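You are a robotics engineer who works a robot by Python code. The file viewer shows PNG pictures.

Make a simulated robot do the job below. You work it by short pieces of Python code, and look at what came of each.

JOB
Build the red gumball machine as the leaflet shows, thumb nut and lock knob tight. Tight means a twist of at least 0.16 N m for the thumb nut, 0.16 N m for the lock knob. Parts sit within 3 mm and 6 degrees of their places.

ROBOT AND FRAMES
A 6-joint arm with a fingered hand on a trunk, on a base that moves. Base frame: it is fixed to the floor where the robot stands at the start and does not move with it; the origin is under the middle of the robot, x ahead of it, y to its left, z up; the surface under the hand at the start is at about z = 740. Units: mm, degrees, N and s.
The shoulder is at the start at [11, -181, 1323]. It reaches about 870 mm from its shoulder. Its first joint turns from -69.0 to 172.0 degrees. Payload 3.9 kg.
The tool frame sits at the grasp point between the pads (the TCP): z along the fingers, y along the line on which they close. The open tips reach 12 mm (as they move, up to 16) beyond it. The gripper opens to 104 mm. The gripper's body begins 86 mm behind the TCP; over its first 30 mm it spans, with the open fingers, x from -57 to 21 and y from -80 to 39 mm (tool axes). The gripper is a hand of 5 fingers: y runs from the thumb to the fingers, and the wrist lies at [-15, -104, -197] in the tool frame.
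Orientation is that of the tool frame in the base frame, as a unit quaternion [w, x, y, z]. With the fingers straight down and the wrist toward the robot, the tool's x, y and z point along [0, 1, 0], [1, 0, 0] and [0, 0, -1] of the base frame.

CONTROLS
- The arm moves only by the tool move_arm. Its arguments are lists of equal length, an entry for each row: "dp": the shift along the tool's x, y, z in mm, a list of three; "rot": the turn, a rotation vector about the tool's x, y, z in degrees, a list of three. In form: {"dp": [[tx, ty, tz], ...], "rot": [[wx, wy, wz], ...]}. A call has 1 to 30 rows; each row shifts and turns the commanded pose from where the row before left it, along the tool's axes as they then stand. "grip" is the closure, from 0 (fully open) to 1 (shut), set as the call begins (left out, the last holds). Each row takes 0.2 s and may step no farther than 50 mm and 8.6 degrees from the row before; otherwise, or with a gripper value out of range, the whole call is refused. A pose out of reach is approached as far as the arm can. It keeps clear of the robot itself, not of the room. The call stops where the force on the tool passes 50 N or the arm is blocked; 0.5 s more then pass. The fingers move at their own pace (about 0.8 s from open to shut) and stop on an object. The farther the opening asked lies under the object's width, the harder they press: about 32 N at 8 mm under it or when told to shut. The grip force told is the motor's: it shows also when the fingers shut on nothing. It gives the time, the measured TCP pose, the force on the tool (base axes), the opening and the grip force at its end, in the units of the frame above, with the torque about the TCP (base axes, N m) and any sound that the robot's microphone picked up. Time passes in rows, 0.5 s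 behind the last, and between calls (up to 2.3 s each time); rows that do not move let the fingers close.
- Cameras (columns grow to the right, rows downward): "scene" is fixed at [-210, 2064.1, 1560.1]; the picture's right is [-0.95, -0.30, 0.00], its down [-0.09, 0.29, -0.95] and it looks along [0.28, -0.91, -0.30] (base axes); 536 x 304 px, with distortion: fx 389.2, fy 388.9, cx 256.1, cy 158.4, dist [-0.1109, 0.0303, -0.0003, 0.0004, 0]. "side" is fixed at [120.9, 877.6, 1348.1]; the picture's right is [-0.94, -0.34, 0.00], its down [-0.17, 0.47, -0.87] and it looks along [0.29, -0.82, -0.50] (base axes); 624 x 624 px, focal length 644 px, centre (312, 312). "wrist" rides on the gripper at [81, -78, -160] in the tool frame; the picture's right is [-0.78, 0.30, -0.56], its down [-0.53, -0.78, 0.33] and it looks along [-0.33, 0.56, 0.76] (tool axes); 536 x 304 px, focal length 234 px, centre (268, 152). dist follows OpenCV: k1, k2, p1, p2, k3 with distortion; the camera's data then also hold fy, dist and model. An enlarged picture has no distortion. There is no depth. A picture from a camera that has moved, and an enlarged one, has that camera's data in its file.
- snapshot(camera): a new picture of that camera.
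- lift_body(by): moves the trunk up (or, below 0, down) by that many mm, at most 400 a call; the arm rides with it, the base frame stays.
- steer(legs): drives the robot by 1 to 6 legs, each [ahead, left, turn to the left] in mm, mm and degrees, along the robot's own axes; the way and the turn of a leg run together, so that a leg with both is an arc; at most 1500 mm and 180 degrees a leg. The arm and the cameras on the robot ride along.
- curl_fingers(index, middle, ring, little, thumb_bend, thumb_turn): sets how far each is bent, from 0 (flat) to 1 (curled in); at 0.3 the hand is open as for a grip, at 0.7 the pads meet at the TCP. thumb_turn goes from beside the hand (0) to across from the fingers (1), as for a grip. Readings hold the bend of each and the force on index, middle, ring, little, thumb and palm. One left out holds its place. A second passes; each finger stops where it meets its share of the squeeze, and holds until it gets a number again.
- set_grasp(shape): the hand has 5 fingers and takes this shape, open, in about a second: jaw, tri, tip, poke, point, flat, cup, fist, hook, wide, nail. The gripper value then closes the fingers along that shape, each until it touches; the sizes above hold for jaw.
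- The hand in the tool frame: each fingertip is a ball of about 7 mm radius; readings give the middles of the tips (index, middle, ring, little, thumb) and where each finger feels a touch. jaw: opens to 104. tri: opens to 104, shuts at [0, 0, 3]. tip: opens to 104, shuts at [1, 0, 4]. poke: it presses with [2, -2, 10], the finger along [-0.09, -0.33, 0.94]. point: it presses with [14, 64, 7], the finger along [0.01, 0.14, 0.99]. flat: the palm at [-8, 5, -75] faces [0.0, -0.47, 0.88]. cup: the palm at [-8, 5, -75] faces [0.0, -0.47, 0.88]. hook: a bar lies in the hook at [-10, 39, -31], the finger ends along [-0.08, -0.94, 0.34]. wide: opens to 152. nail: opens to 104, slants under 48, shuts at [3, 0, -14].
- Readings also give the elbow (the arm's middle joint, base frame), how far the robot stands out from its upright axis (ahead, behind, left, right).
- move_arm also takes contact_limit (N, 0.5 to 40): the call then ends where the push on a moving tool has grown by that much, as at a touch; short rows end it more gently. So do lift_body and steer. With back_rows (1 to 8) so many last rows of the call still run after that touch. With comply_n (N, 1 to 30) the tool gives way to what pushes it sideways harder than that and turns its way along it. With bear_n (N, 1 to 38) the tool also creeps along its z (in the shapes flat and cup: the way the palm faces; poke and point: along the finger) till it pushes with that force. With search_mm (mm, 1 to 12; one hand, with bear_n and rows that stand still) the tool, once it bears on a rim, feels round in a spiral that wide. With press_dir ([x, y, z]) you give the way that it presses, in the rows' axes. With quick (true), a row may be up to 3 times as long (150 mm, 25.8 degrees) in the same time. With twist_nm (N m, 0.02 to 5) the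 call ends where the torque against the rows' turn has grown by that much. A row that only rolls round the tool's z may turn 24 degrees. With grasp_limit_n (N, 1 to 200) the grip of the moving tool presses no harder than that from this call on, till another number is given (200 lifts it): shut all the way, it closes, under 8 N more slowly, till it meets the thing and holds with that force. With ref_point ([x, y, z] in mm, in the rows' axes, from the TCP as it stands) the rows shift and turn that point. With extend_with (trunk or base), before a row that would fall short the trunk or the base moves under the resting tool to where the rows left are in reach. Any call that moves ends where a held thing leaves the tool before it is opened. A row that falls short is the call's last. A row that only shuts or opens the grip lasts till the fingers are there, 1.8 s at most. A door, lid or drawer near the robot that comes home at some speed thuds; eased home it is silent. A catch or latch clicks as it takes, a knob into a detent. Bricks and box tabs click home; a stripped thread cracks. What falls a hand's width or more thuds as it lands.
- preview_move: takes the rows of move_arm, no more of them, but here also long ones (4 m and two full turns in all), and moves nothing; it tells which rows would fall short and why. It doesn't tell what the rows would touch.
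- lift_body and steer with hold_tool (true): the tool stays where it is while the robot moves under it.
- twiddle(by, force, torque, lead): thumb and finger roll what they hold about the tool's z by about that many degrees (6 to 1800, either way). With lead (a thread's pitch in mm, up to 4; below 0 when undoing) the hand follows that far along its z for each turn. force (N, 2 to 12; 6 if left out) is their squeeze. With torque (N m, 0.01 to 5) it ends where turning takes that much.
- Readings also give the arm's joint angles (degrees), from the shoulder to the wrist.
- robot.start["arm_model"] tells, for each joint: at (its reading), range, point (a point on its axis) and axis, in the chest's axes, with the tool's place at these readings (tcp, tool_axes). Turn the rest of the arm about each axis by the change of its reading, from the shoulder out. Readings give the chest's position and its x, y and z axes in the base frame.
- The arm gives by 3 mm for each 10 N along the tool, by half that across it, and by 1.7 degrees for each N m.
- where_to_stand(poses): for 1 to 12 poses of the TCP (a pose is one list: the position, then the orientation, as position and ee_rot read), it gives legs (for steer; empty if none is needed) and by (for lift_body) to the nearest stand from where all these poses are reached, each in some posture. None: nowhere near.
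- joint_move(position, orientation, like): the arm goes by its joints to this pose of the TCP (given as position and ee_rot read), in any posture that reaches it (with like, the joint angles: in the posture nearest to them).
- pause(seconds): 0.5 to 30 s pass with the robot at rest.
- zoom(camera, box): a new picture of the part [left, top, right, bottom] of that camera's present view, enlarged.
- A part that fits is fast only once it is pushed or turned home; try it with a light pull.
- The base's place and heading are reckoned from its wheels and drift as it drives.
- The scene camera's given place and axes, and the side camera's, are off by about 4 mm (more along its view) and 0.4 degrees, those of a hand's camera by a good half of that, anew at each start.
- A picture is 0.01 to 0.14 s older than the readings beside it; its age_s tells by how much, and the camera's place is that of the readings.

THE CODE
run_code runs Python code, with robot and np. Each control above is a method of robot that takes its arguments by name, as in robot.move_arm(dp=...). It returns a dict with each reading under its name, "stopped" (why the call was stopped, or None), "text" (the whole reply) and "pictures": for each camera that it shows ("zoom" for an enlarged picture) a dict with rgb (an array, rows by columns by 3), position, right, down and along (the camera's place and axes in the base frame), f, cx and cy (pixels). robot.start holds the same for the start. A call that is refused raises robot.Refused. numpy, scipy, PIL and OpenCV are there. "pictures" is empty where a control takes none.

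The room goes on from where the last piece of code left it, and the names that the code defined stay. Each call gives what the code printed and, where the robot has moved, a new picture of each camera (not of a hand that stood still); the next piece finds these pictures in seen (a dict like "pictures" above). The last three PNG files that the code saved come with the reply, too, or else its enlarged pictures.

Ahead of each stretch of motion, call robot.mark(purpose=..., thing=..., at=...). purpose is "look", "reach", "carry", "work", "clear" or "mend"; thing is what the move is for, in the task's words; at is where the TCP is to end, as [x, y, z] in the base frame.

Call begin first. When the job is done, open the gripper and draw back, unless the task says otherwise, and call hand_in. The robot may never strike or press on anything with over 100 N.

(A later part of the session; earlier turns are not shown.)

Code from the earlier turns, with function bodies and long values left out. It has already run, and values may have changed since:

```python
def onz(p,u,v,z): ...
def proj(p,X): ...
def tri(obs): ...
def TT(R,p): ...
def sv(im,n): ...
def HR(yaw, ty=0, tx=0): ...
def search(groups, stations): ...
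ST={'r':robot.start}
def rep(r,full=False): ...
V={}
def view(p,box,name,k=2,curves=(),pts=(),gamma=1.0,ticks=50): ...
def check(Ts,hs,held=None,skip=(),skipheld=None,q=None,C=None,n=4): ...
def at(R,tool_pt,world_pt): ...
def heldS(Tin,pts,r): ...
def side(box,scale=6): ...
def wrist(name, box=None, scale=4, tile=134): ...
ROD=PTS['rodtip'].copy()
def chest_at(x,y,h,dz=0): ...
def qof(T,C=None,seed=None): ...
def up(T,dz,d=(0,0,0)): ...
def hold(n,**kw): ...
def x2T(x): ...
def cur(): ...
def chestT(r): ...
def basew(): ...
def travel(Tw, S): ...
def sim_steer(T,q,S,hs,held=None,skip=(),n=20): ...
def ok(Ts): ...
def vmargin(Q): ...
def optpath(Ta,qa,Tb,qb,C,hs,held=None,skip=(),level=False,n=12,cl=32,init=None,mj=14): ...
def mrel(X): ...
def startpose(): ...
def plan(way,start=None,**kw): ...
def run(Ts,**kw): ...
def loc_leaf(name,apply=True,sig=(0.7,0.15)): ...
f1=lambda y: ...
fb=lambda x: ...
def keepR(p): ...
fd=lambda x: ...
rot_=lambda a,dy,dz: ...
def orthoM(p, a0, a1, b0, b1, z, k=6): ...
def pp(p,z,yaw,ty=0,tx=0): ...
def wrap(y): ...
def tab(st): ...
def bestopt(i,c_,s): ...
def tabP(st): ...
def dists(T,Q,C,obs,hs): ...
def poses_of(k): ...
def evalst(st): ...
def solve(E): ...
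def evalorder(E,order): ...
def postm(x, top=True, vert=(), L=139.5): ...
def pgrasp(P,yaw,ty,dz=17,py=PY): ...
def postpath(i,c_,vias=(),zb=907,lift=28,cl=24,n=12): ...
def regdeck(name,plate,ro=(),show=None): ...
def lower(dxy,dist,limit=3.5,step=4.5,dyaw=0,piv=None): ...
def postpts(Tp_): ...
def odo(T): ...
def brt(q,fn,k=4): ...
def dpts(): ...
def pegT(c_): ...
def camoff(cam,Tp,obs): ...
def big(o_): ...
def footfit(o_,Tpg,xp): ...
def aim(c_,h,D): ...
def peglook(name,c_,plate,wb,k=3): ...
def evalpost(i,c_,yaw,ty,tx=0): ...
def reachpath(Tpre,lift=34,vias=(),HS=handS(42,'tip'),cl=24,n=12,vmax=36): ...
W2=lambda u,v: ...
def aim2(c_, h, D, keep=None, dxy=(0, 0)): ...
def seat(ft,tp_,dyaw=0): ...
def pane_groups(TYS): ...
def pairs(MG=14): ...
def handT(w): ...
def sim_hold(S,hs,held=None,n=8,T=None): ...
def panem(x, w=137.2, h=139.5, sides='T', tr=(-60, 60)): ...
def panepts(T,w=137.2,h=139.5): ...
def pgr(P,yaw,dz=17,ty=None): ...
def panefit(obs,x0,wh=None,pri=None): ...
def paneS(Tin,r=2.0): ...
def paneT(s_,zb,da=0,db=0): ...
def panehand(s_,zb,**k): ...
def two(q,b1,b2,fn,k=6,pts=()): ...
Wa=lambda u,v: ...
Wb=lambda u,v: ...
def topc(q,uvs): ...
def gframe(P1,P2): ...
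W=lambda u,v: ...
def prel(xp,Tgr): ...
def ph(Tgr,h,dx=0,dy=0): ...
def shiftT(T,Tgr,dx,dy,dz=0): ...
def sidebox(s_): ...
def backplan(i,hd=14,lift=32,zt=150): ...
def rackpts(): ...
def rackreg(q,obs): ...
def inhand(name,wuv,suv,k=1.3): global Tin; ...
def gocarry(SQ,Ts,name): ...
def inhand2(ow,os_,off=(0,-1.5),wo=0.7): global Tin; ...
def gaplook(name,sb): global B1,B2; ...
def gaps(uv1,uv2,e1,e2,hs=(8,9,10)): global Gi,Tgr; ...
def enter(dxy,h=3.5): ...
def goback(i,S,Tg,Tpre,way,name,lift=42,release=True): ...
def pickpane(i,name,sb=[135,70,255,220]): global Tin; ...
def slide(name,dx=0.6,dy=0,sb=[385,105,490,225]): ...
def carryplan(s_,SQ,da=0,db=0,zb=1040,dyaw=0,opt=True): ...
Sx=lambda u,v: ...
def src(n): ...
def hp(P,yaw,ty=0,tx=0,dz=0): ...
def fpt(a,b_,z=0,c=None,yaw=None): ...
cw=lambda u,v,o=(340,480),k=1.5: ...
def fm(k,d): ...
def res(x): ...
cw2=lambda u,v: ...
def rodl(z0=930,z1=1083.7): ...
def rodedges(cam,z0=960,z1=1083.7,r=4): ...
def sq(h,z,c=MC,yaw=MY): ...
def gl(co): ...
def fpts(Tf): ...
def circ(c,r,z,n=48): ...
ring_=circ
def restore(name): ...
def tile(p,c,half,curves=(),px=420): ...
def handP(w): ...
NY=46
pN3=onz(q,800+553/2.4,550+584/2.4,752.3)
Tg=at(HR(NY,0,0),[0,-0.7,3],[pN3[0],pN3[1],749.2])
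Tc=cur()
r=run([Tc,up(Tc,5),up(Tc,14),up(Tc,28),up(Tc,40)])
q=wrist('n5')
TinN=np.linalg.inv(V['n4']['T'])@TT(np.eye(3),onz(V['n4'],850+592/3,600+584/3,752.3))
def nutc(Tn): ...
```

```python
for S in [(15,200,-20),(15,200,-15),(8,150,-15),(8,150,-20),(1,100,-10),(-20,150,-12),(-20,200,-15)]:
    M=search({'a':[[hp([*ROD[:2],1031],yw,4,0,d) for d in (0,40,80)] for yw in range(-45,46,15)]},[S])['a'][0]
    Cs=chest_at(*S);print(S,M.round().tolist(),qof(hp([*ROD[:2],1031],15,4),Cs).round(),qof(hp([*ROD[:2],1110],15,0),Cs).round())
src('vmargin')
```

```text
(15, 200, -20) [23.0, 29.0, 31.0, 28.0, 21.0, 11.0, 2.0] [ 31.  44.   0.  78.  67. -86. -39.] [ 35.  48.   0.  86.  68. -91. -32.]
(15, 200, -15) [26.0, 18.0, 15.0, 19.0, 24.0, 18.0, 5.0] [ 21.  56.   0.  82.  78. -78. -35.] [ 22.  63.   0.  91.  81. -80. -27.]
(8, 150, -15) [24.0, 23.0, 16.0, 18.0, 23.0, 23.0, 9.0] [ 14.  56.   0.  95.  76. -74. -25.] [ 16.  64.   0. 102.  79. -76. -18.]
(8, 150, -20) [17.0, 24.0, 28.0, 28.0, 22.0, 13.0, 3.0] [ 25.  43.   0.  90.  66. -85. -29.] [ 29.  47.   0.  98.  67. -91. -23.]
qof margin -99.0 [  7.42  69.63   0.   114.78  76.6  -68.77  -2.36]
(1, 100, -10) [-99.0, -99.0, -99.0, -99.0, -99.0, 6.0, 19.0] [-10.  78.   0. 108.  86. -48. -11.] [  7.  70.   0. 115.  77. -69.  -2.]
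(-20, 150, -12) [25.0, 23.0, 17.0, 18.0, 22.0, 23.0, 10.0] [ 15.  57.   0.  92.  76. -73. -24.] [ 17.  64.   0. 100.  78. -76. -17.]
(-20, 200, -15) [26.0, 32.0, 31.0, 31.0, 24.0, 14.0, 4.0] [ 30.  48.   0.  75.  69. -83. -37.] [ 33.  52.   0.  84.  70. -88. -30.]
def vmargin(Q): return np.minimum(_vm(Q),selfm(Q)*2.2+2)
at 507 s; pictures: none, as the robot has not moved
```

```python
S4=(9,170,-18);RY=10
Tw=at(HR(RY,0,0),[0.3,-1.6,1],[ROD[0],ROD[1],1114])
Ttr=travel(Tw,S4);Tc=cur();C=chestT(ST['r']);qa=np.array(ST['r']['joint angles']);qb=qof(Ttr);print(mrel(Ttr[:3,3]),qb)
HN=heldS(np.eye(4),[[0,-1.6,6]],15)
way=optpath(Tc,qa,Ttr,qb,C,handP(26),held=HN,level=True,n=12,cl=40,mj=14)
Ts=plan(way,vmax=38,wmax=7.5);Q=check(Ts,handP(26),HN,n=6);print(vmargin(Q).round())
sim_steer(Ttr,qb,S4,handP(26),HN,n=40)
if ok(Ts):
    r=run(Ts);print(r['fingertips'],r['touch'],r['finger forces'])
    if not r['stopped'] and r['width']>12:
        lg=sim_steer(cur(),r['joint angles'],S4,handP(26),HN,n=40)
        r=rep(robot.steer(legs=[lg]));print(basew(),cur()[:3,3])
        q=wrist('n6');loc_leaf('n6',apply=False);qs=side([395,50,465,140]);V['n6s']=qs
        view(q,[700,550,1250,1050],'a.png',k=2.4,gamma=0.7,curves=nutc(cur()@TinN)+rodedges(q,1027))
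        view(qs,[0,0,420,540],'b.png',k=2.4,gamma=0.7,curves=nutc(cur()@TinN)+rodedges(qs,1027))
```

```text
[ 241.1  -77.4 1115. ] [ 24.65  55.28   0.    98.2   70.89 -84.01 -17.78]
rows 10 ikerr 0.0 margin 31 maxstep 6 min|q6| 51 qend [ 25.  55.  98.  71. -84. -18.] [(30.9, 'h:leaflet', 0), (31.3, 'p:table', 0), (36.7, 'p:leaflet', 0), (42.2, 'h:table', 0), (44.0, 'h:topframe', 3), (44.7, 'h:holder', 0)]
[64. 63. 60. 58. 54. 52. 49. 44. 40. 34. 31.]
steer [ 55.  431.3 -37.3] clear (10.3, 'p:rod', 0.97) edge 264
t510.0 stop: None pos [561.3, -504.0, 1114.2] F [-0.4, 0.0, -0.2] M [0.0, 0.0, 0.0] w 16.4 ff 10.2 q [23.7, 55.8, 0.0, 99.1, 71.2, -83.3, -17.4] base [-41.6, -256.3, 19.6]
  err [-2.27  0.33 -1.29] [0.01, -0.03, 0.13]
[[1.0, 15.6, 4.8], [-8.1, -2.0, -59.2], [-25.2, -4.3, -66.2], [-37.2, -5.6, -70.1], [2.3, -19.2, 3.0]] [[1.3, 11.0, 4.6], None, None, None, [1.6, -14.7, 2.2]] [10.2, 0.0, 0.0, 0.0, 10.3, 0.0]
steer [ 55.  431.3 -37.3] clear (9.0, 'p:rod', 0.97) edge 264
t513.1 stop: None pos [332.5, -393.2, 1115.2] F [-0.4, -0.2, -0.1] M [-0.01, 0.0, 0.02] w 16.6 ff 10.3 q [23.6, 55.9, 0.0, 99.2, 71.2, -83.2, -17.3] base [-5.2, 170.5, -17.0]
[ -1.53 172.32 -17.32] [ 333.5  -392.64 1114.61]
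leaf n 328 x [5.53, 3.29, -0.11, 0.46, 0.06, 0.03] med 0.22
at 513 s; pictures: scene, wrist, side, a.png, b.png
```

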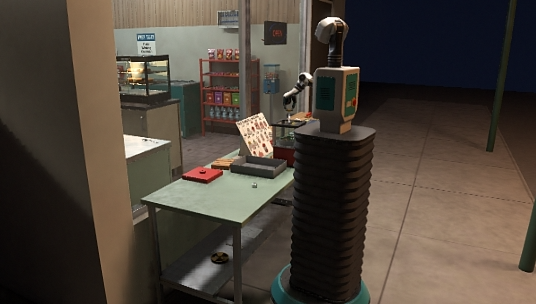

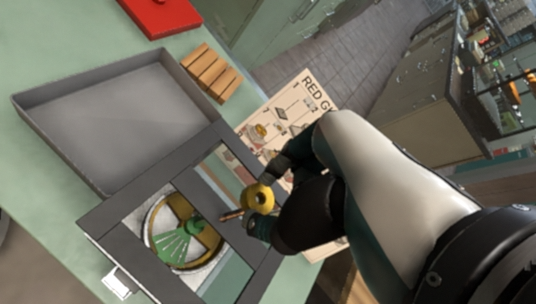

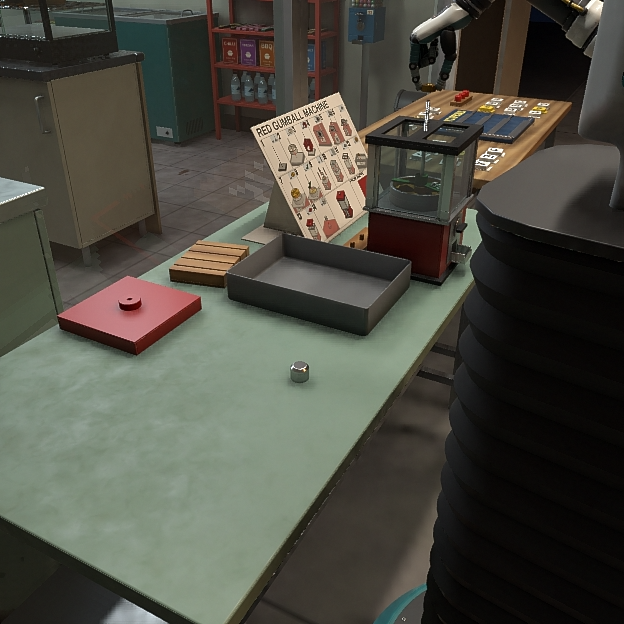

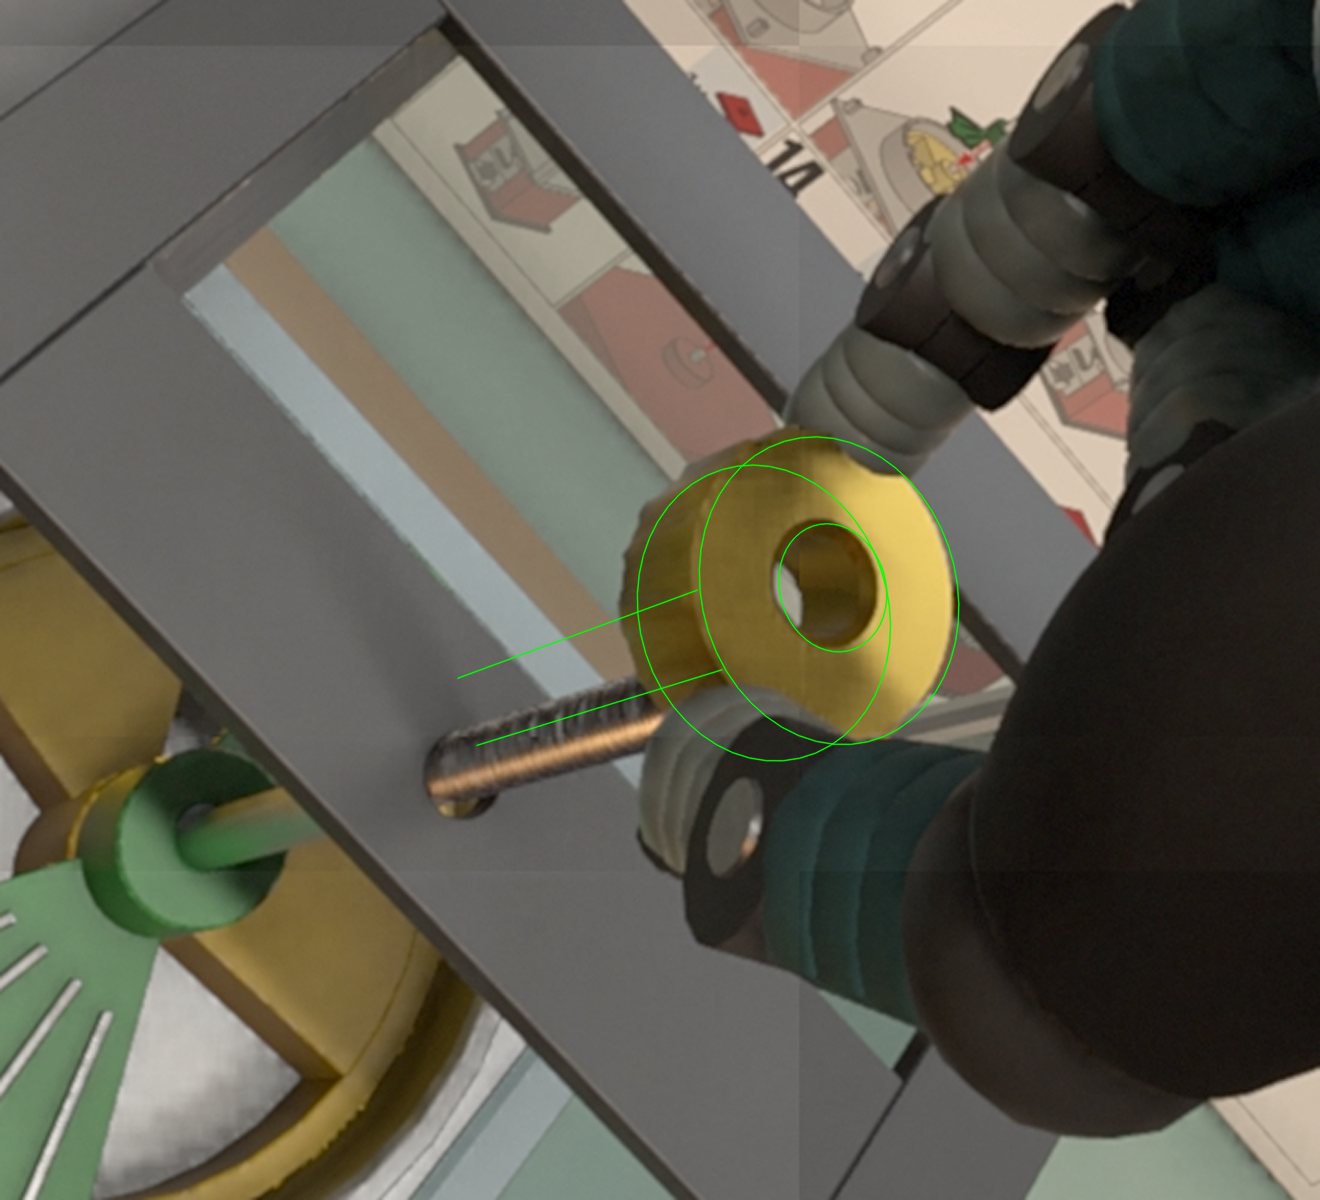

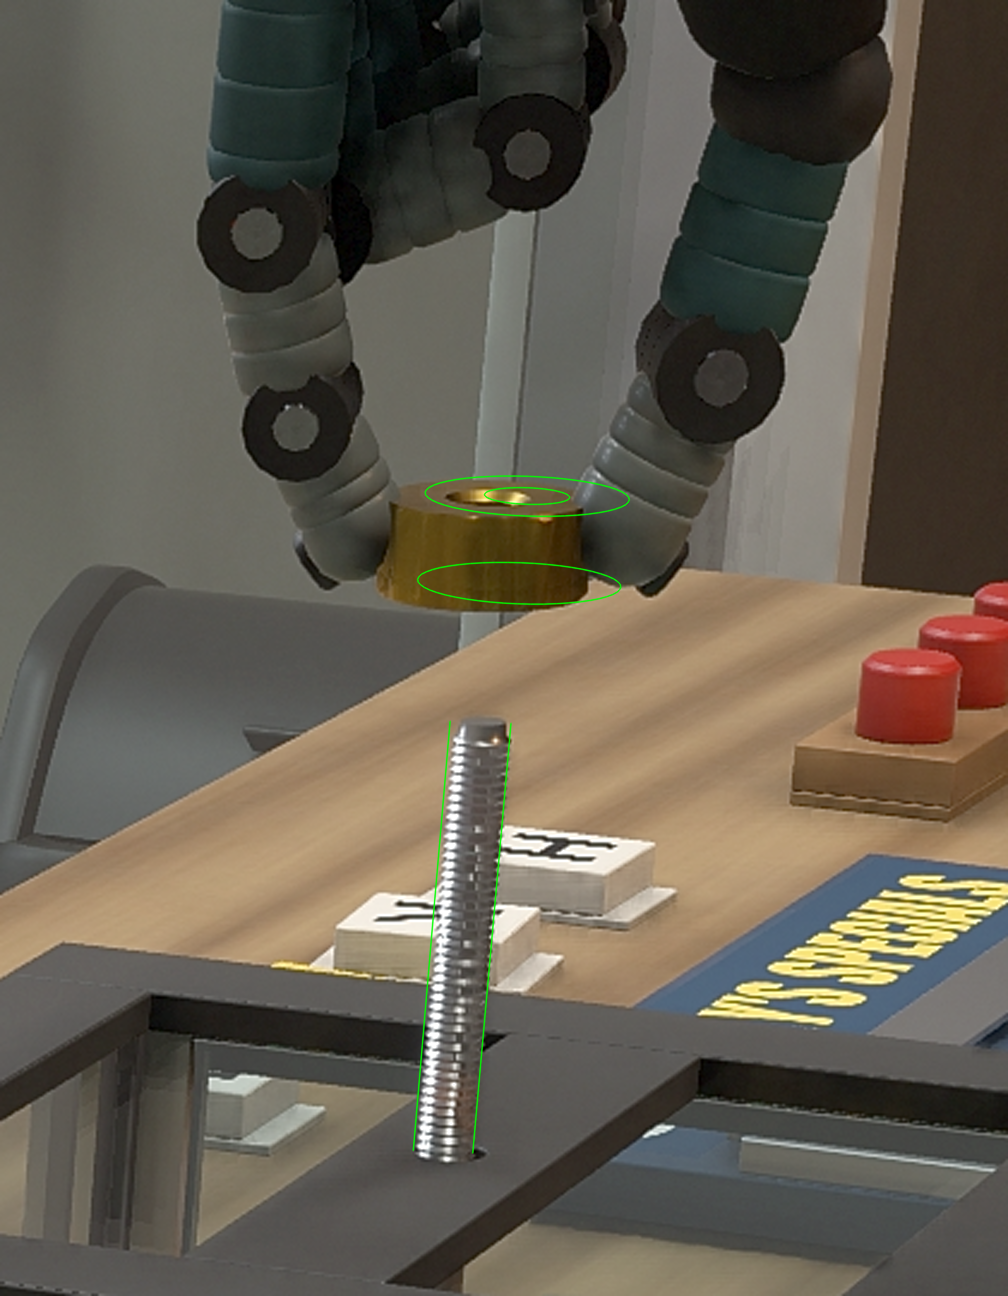

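```python
loc_leaf('n6',apply=True);q=V['n6']
TFR=x2T([335.8,-396.3,1026.4,-97.1,0,0])
def nutc(Tn): return [(Tn@np.c_[ring_([0,0],r_,z_),np.ones(49)].T).T[:,:3] for r_,z_ in [(13.0,0),(5.4,0),(13.6,-12),(4.2,-12)]]
pt=tri([(q,700+826/2.4,550+584/2.4),(qs,490/2.4,498/2.4)]);print(pt)
pt=pt[0] if isinstance(pt,tuple) else pt
Tn_=TT(np.eye(3),pt)
view(q,[850,650,1150,950],'a.png',k=4.2,gamma=0.7,curves=nutc(Tn_)+rodedges(q,1027),pts=fpts(TFR))
view(qs,[130,170,280,330],'b.png',k=8,gamma=0.7,curves=nutc(Tn_)+rodedges(qs,1027))
view(q,[250,400,1200,1216],'c.png',k=1.3,gamma=0.7,pts=fpts(TFR))
```

```text
leaf n 328 x [5.53, 3.29, -0.11, 0.46, 0.06, 0.03] med 0.22
(array([ 336.47, -389.1 , 1113.71]), [array([-1.3 ,  1.75]), array([-1.19, -0.75])])
at 513 s; pictures: a.png, b.png, c.png
```

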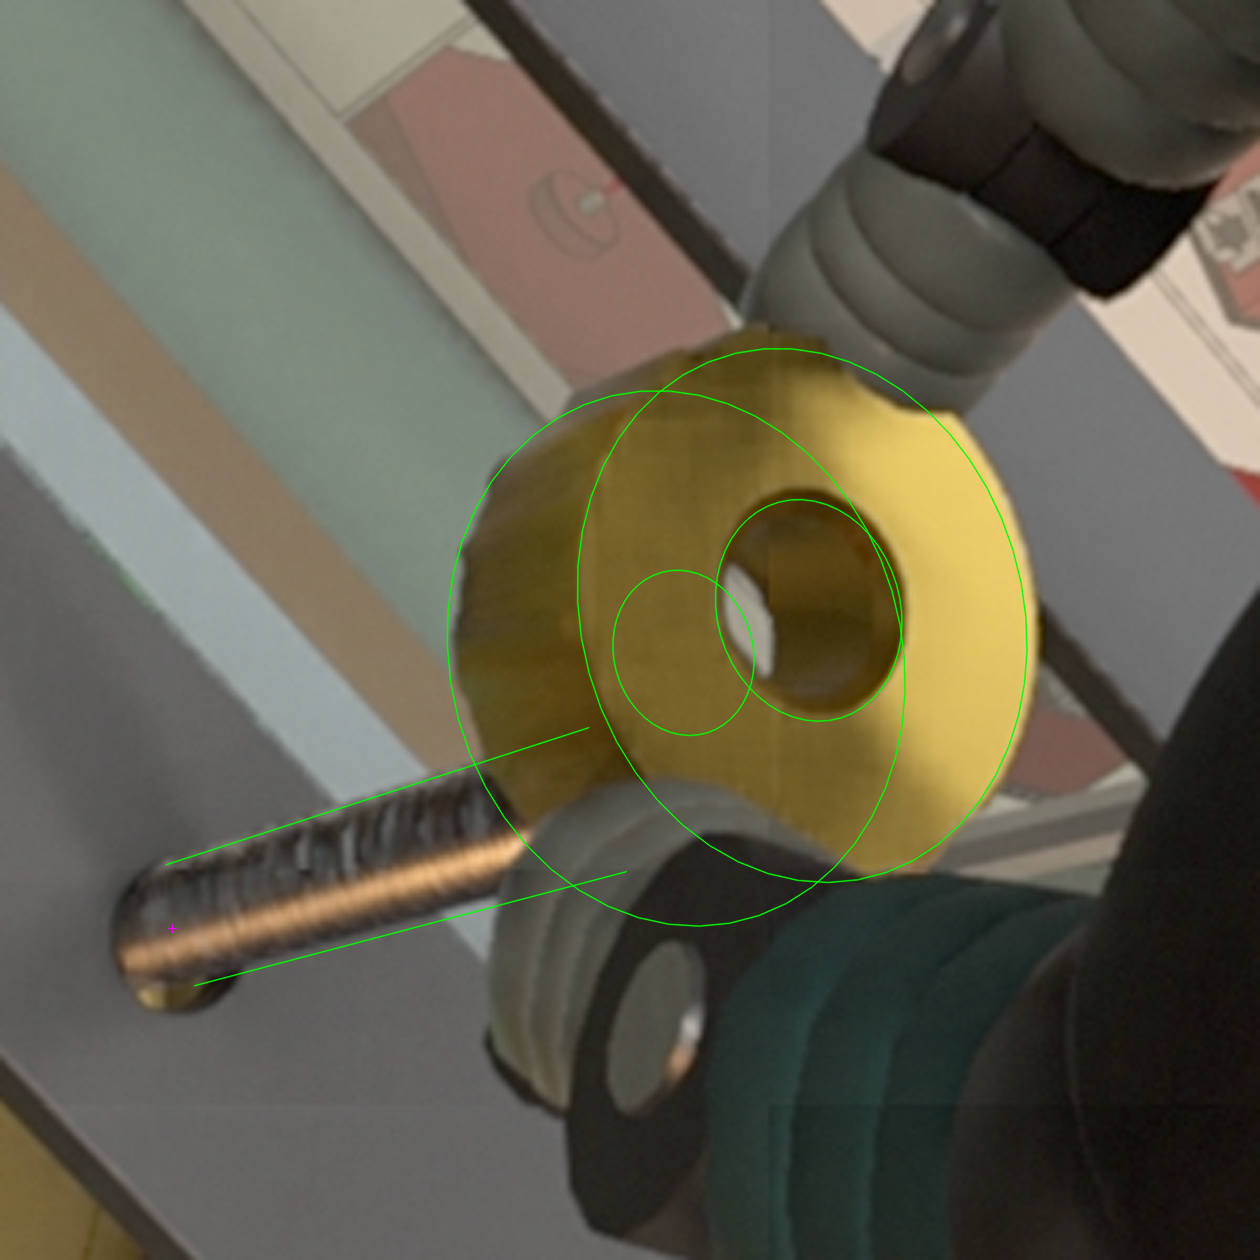

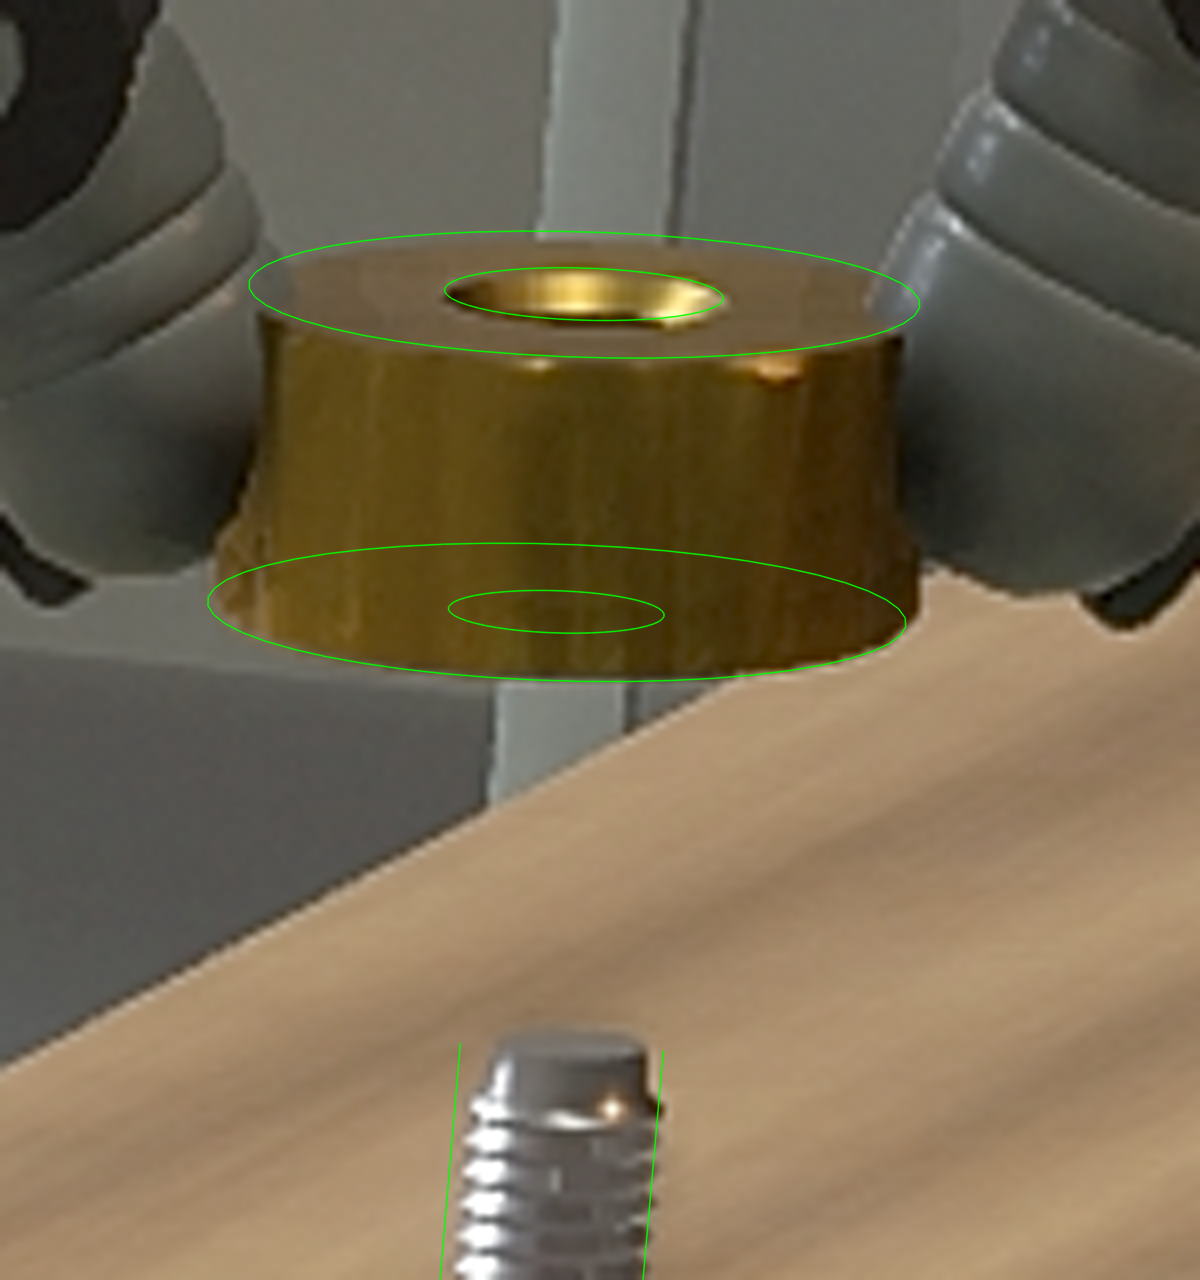

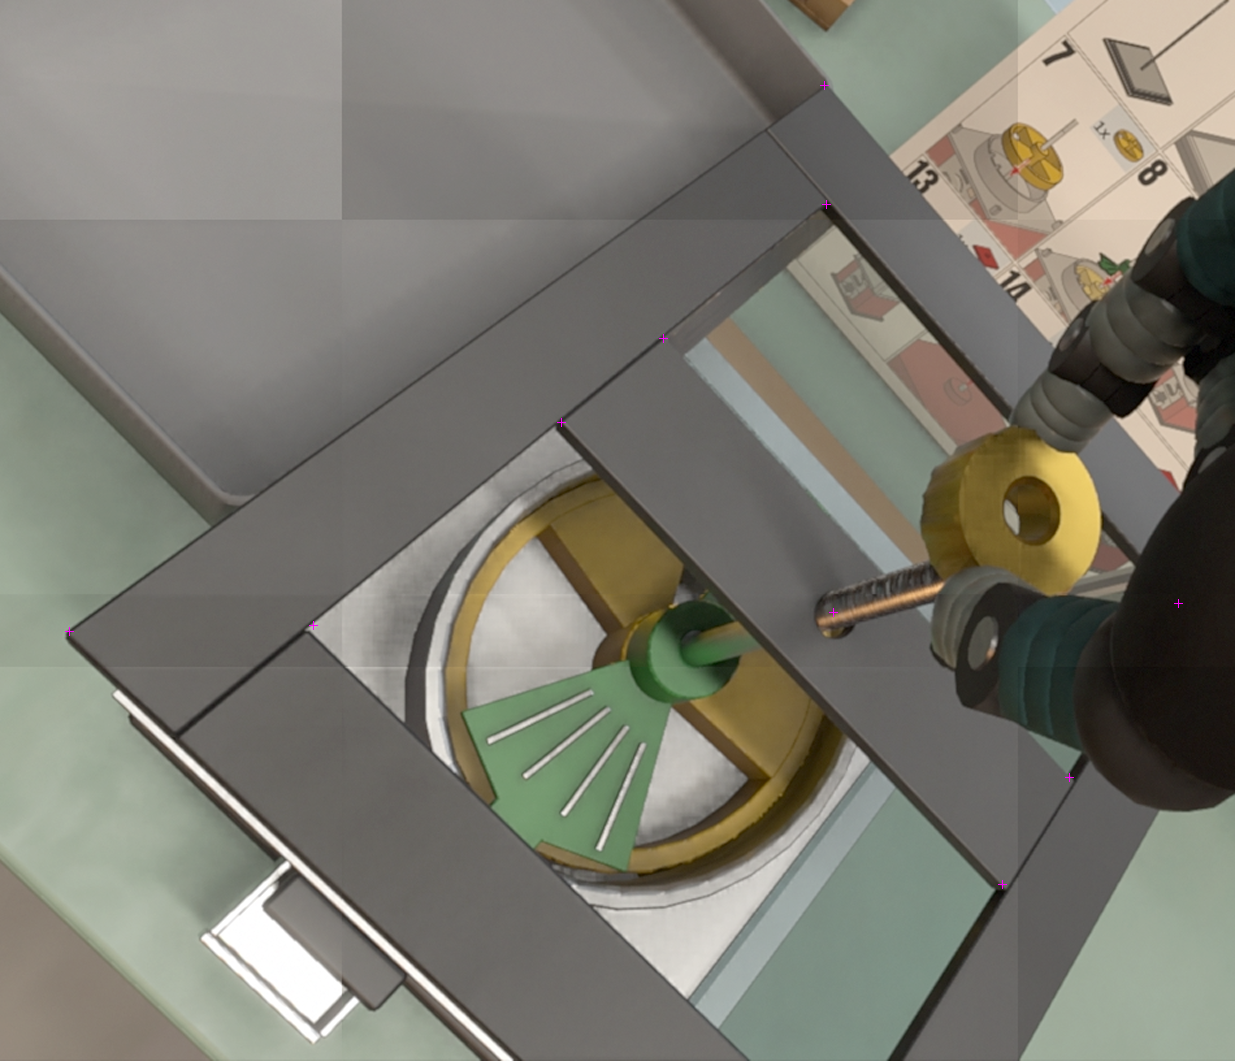

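```python
TinN=np.linalg.inv(cur())@TT(np.eye(3),[336.5,-389.2,1113.7]);print(TinN[:3,3])
RODc=np.array([335.9,-396.3])
Rn=cur()[:3,:3]
T1=at(Rn,TinN[:3,3],[*RODc,1083.7+12+2.5])
Ts=plan([up(T1,6),T1],vmax=9)
r=run(Ts)
def looknut(name,Tn_=None):
    global q,qs
    q=wrist(name);z=cur()[2,3];uv=proj(side([410,100,420,110],1) if False else V['n6s'],[*RODc,z]);v0=50+uv[1]/6
    qs=side([408,int(v0)-14,446,int(v0)+22]);V[name+'s']=qs
    Tn_=cur()@TinN if Tn_ is None else Tn_;print('nut',Tn_[:3,3])
    a=view(q,[850,650,1150,950],None,k=3,gamma=0.7,curves=nutc(Tn_)+rodedges(q,1027))
    b_=view(qs,[0,0,228,216],None,k=900/216,gamma=0.7,curves=nutc(Tn_)+rodedges(qs,1027))
    sv(a,'a.png');sv(b_,'b.png')
looknut('n7')
```

```text
[ 0.65 -2.45  0.91]
t514.0 stop: None pos [331.4, -400.3, 1096.9] F [-0.2, -0.2, 1.0] M [-0.02, 0.01, 0.03] w 16.6 ff 10.8 q [22.4, 55.3, 0.0, 97.1, 70.9, -81.5, -19.7] base [-5.2, 170.5, -17.0]
  err [-1.45 -0.48 -2.25] [0.11, 0.02, -0.02]
nut [ 334.45 -396.78 1095.95]
at 514 s; pictures: scene, wrist, side, a.png, b.png
```

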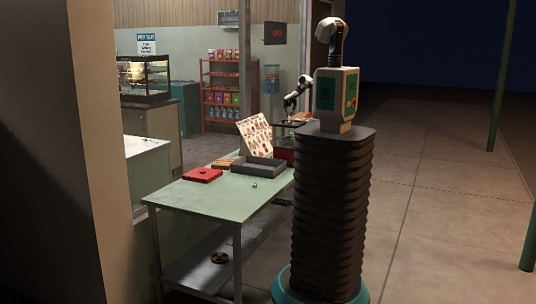

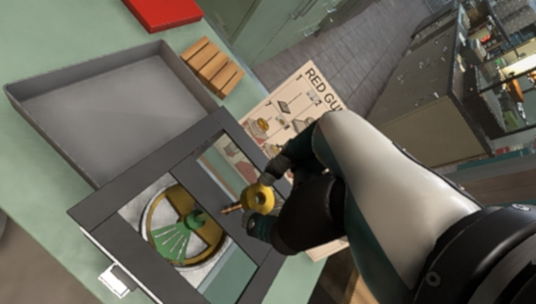

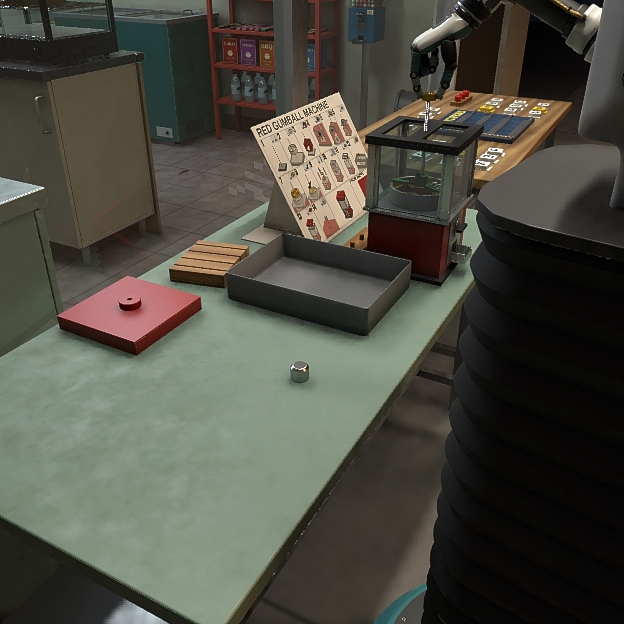

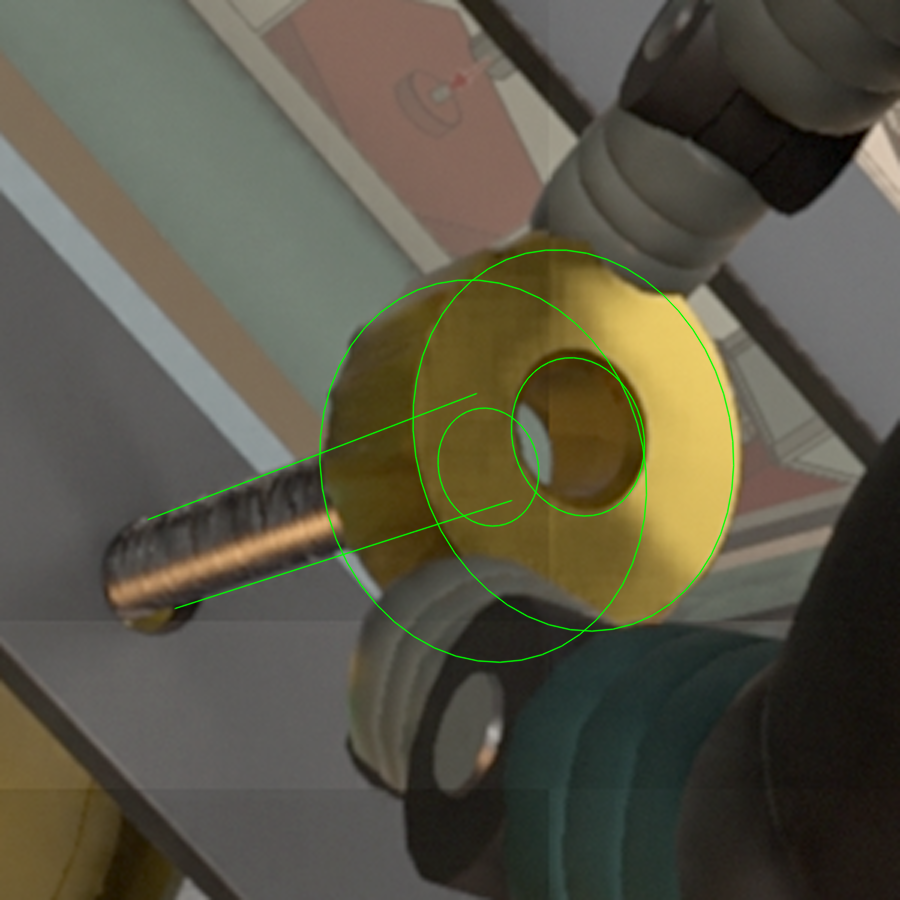

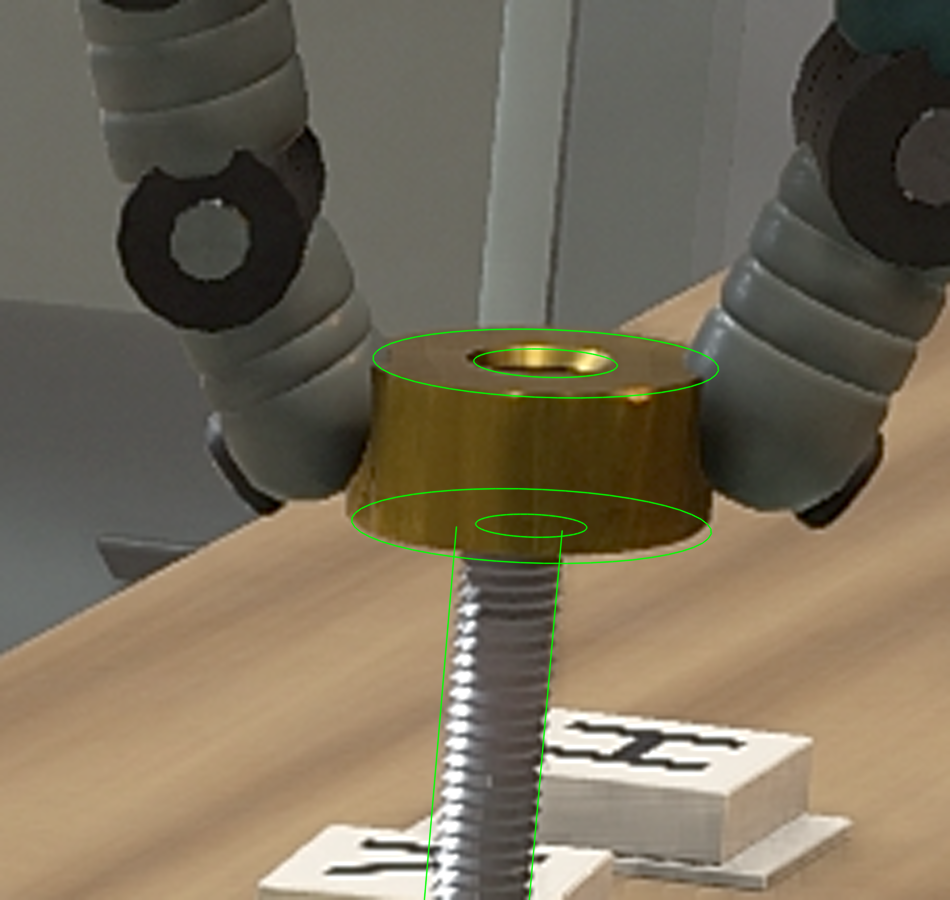

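```python
Tc=cur()
T2=up(Tc,0,(1.1,0.3,0))
r=run([Tc,up(T2,-0.5),up(T2,-2),up(T2,-3.5),up(T2,-5),up(T2,-6.5),up(T2,-8)],contact_limit=2.0)
print(r['fingertips'],r['touch'],r['finger forces'])
looknut('n8')
```

```text
t515.6 stop: None pos [332.5, -399.5, 1092.0] F [-1.2, 1.5, 0.1] M [0.01, 0.02, -0.01] w 15.8 ff 9.9 q [22.3, 54.6, 0.0, 96.6, 70.2, -81.3, -20.2] base [-5.2, 170.5, -17.0]
  err [0.76 0.09 2.65] [-0.0, -0.09, 0.01]
[[1.0, 15.6, 4.8], [-8.1, -2.0, -59.2], [-25.2, -4.3, -66.2], [-37.2, -5.6, -70.1], [0.1, -19.6, 2.9]] [[1.5, 10.8, 4.6], None, None, None, [-0.1, -15.1, 2.8]] [10.0, 0.1, 0.0, 0.1, 10.6, 0.0]
nut [ 336.3  -396.38 1090.6 ]
at 516 s; pictures: scene, wrist, side, a.png, b.png
```

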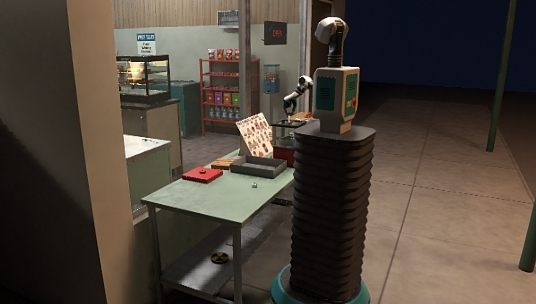

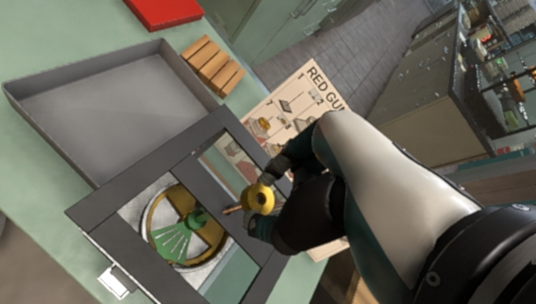

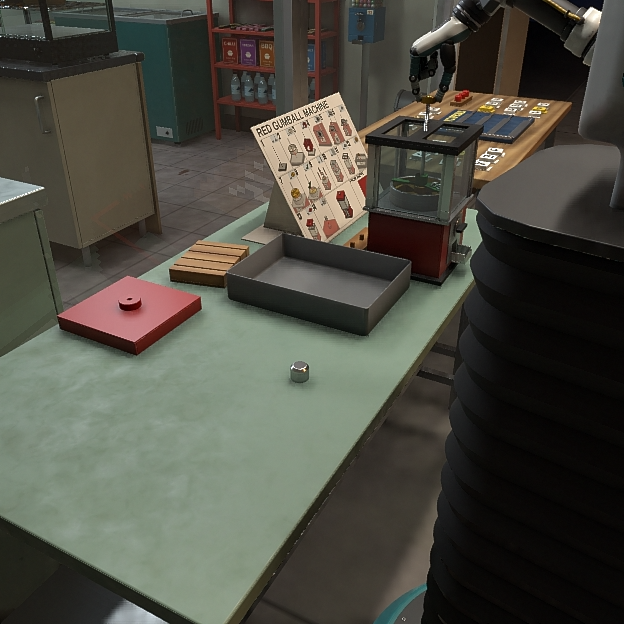

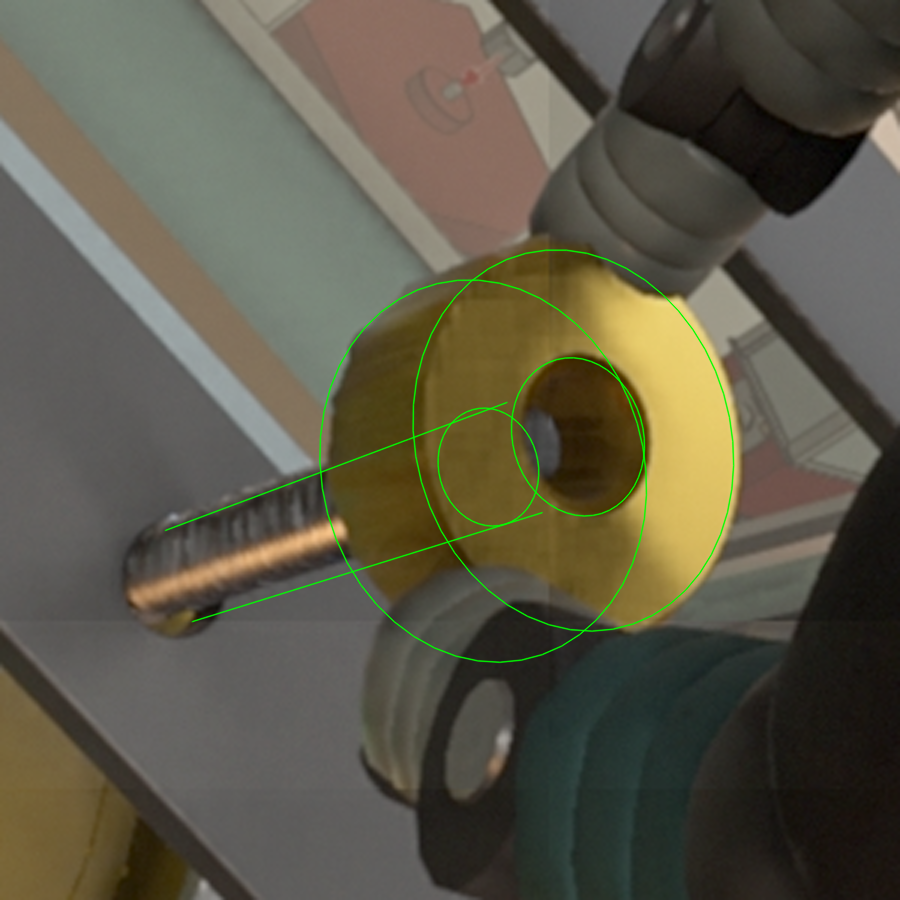

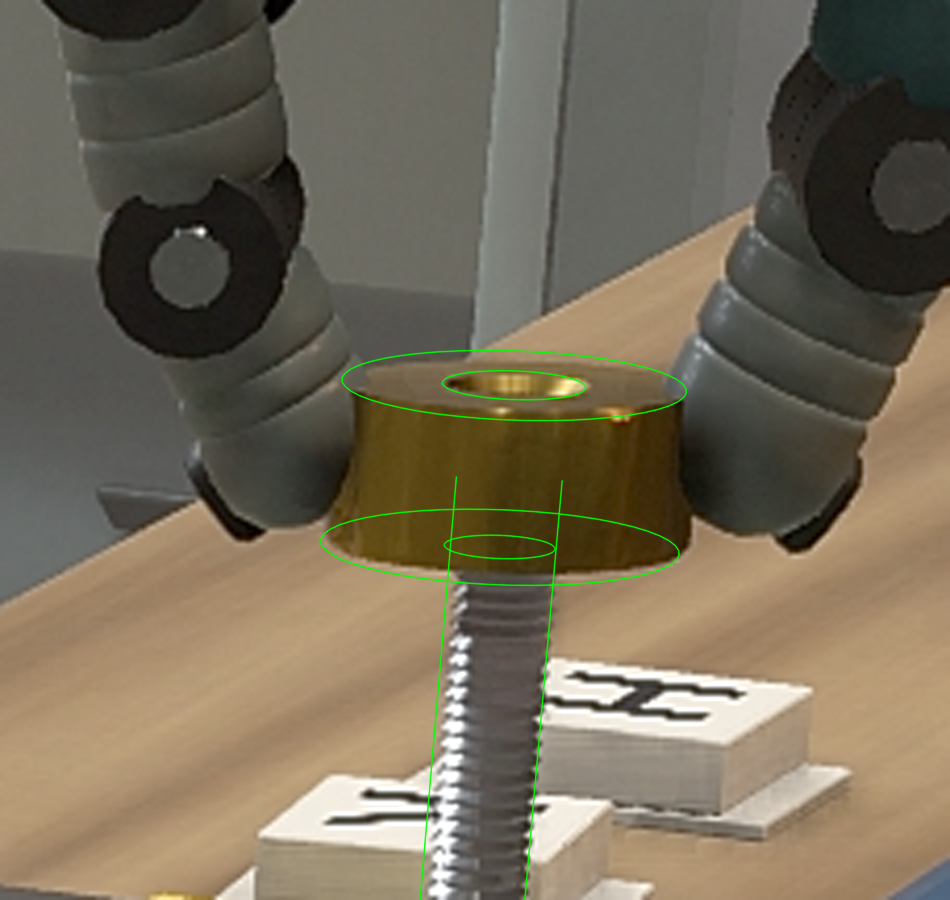

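```python
Tc=cur()
T2=up(Tc,0,(-0.3,0.3,0))
r=run([Tc,up(T2,-1.5),up(T2,-3),up(T2,-4.5),up(T2,-6)],contact_limit=2.0)
print(r['fingertips'],r['touch'],r['finger forces'])
looknut('n9')
```

```text
t516.7 stop: None pos [332.5, -399.8, 1085.2] F [-0.6, 0.7, 0.3] M [0.0, 0.02, 0.01] w 16.9 ff 10.1 q [21.8, 54.1, 0.0, 96.4, 69.7, -80.8, -20.5] base [-5.2, 170.5, -17.0]
  err [ 0.77 -0.15 -0.03] [0.01, 0.02, 0.03]
[[1.0, 15.6, 4.8], [-8.1, -2.0, -59.2], [-25.2, -4.3, -66.2], [-37.2, -5.6, -70.1], [0.8, -20.1, 3.5]] [[1.3, 10.9, 4.9], None, None, None, [1.6, -15.1, 2.5]] [9.9, 0.0, 0.0, 0.0, 11.1, 0.0]
nut [ 336.77 -396.23 1084.57]
at 517 s; pictures: scene, wrist, side, a.png, b.png
```

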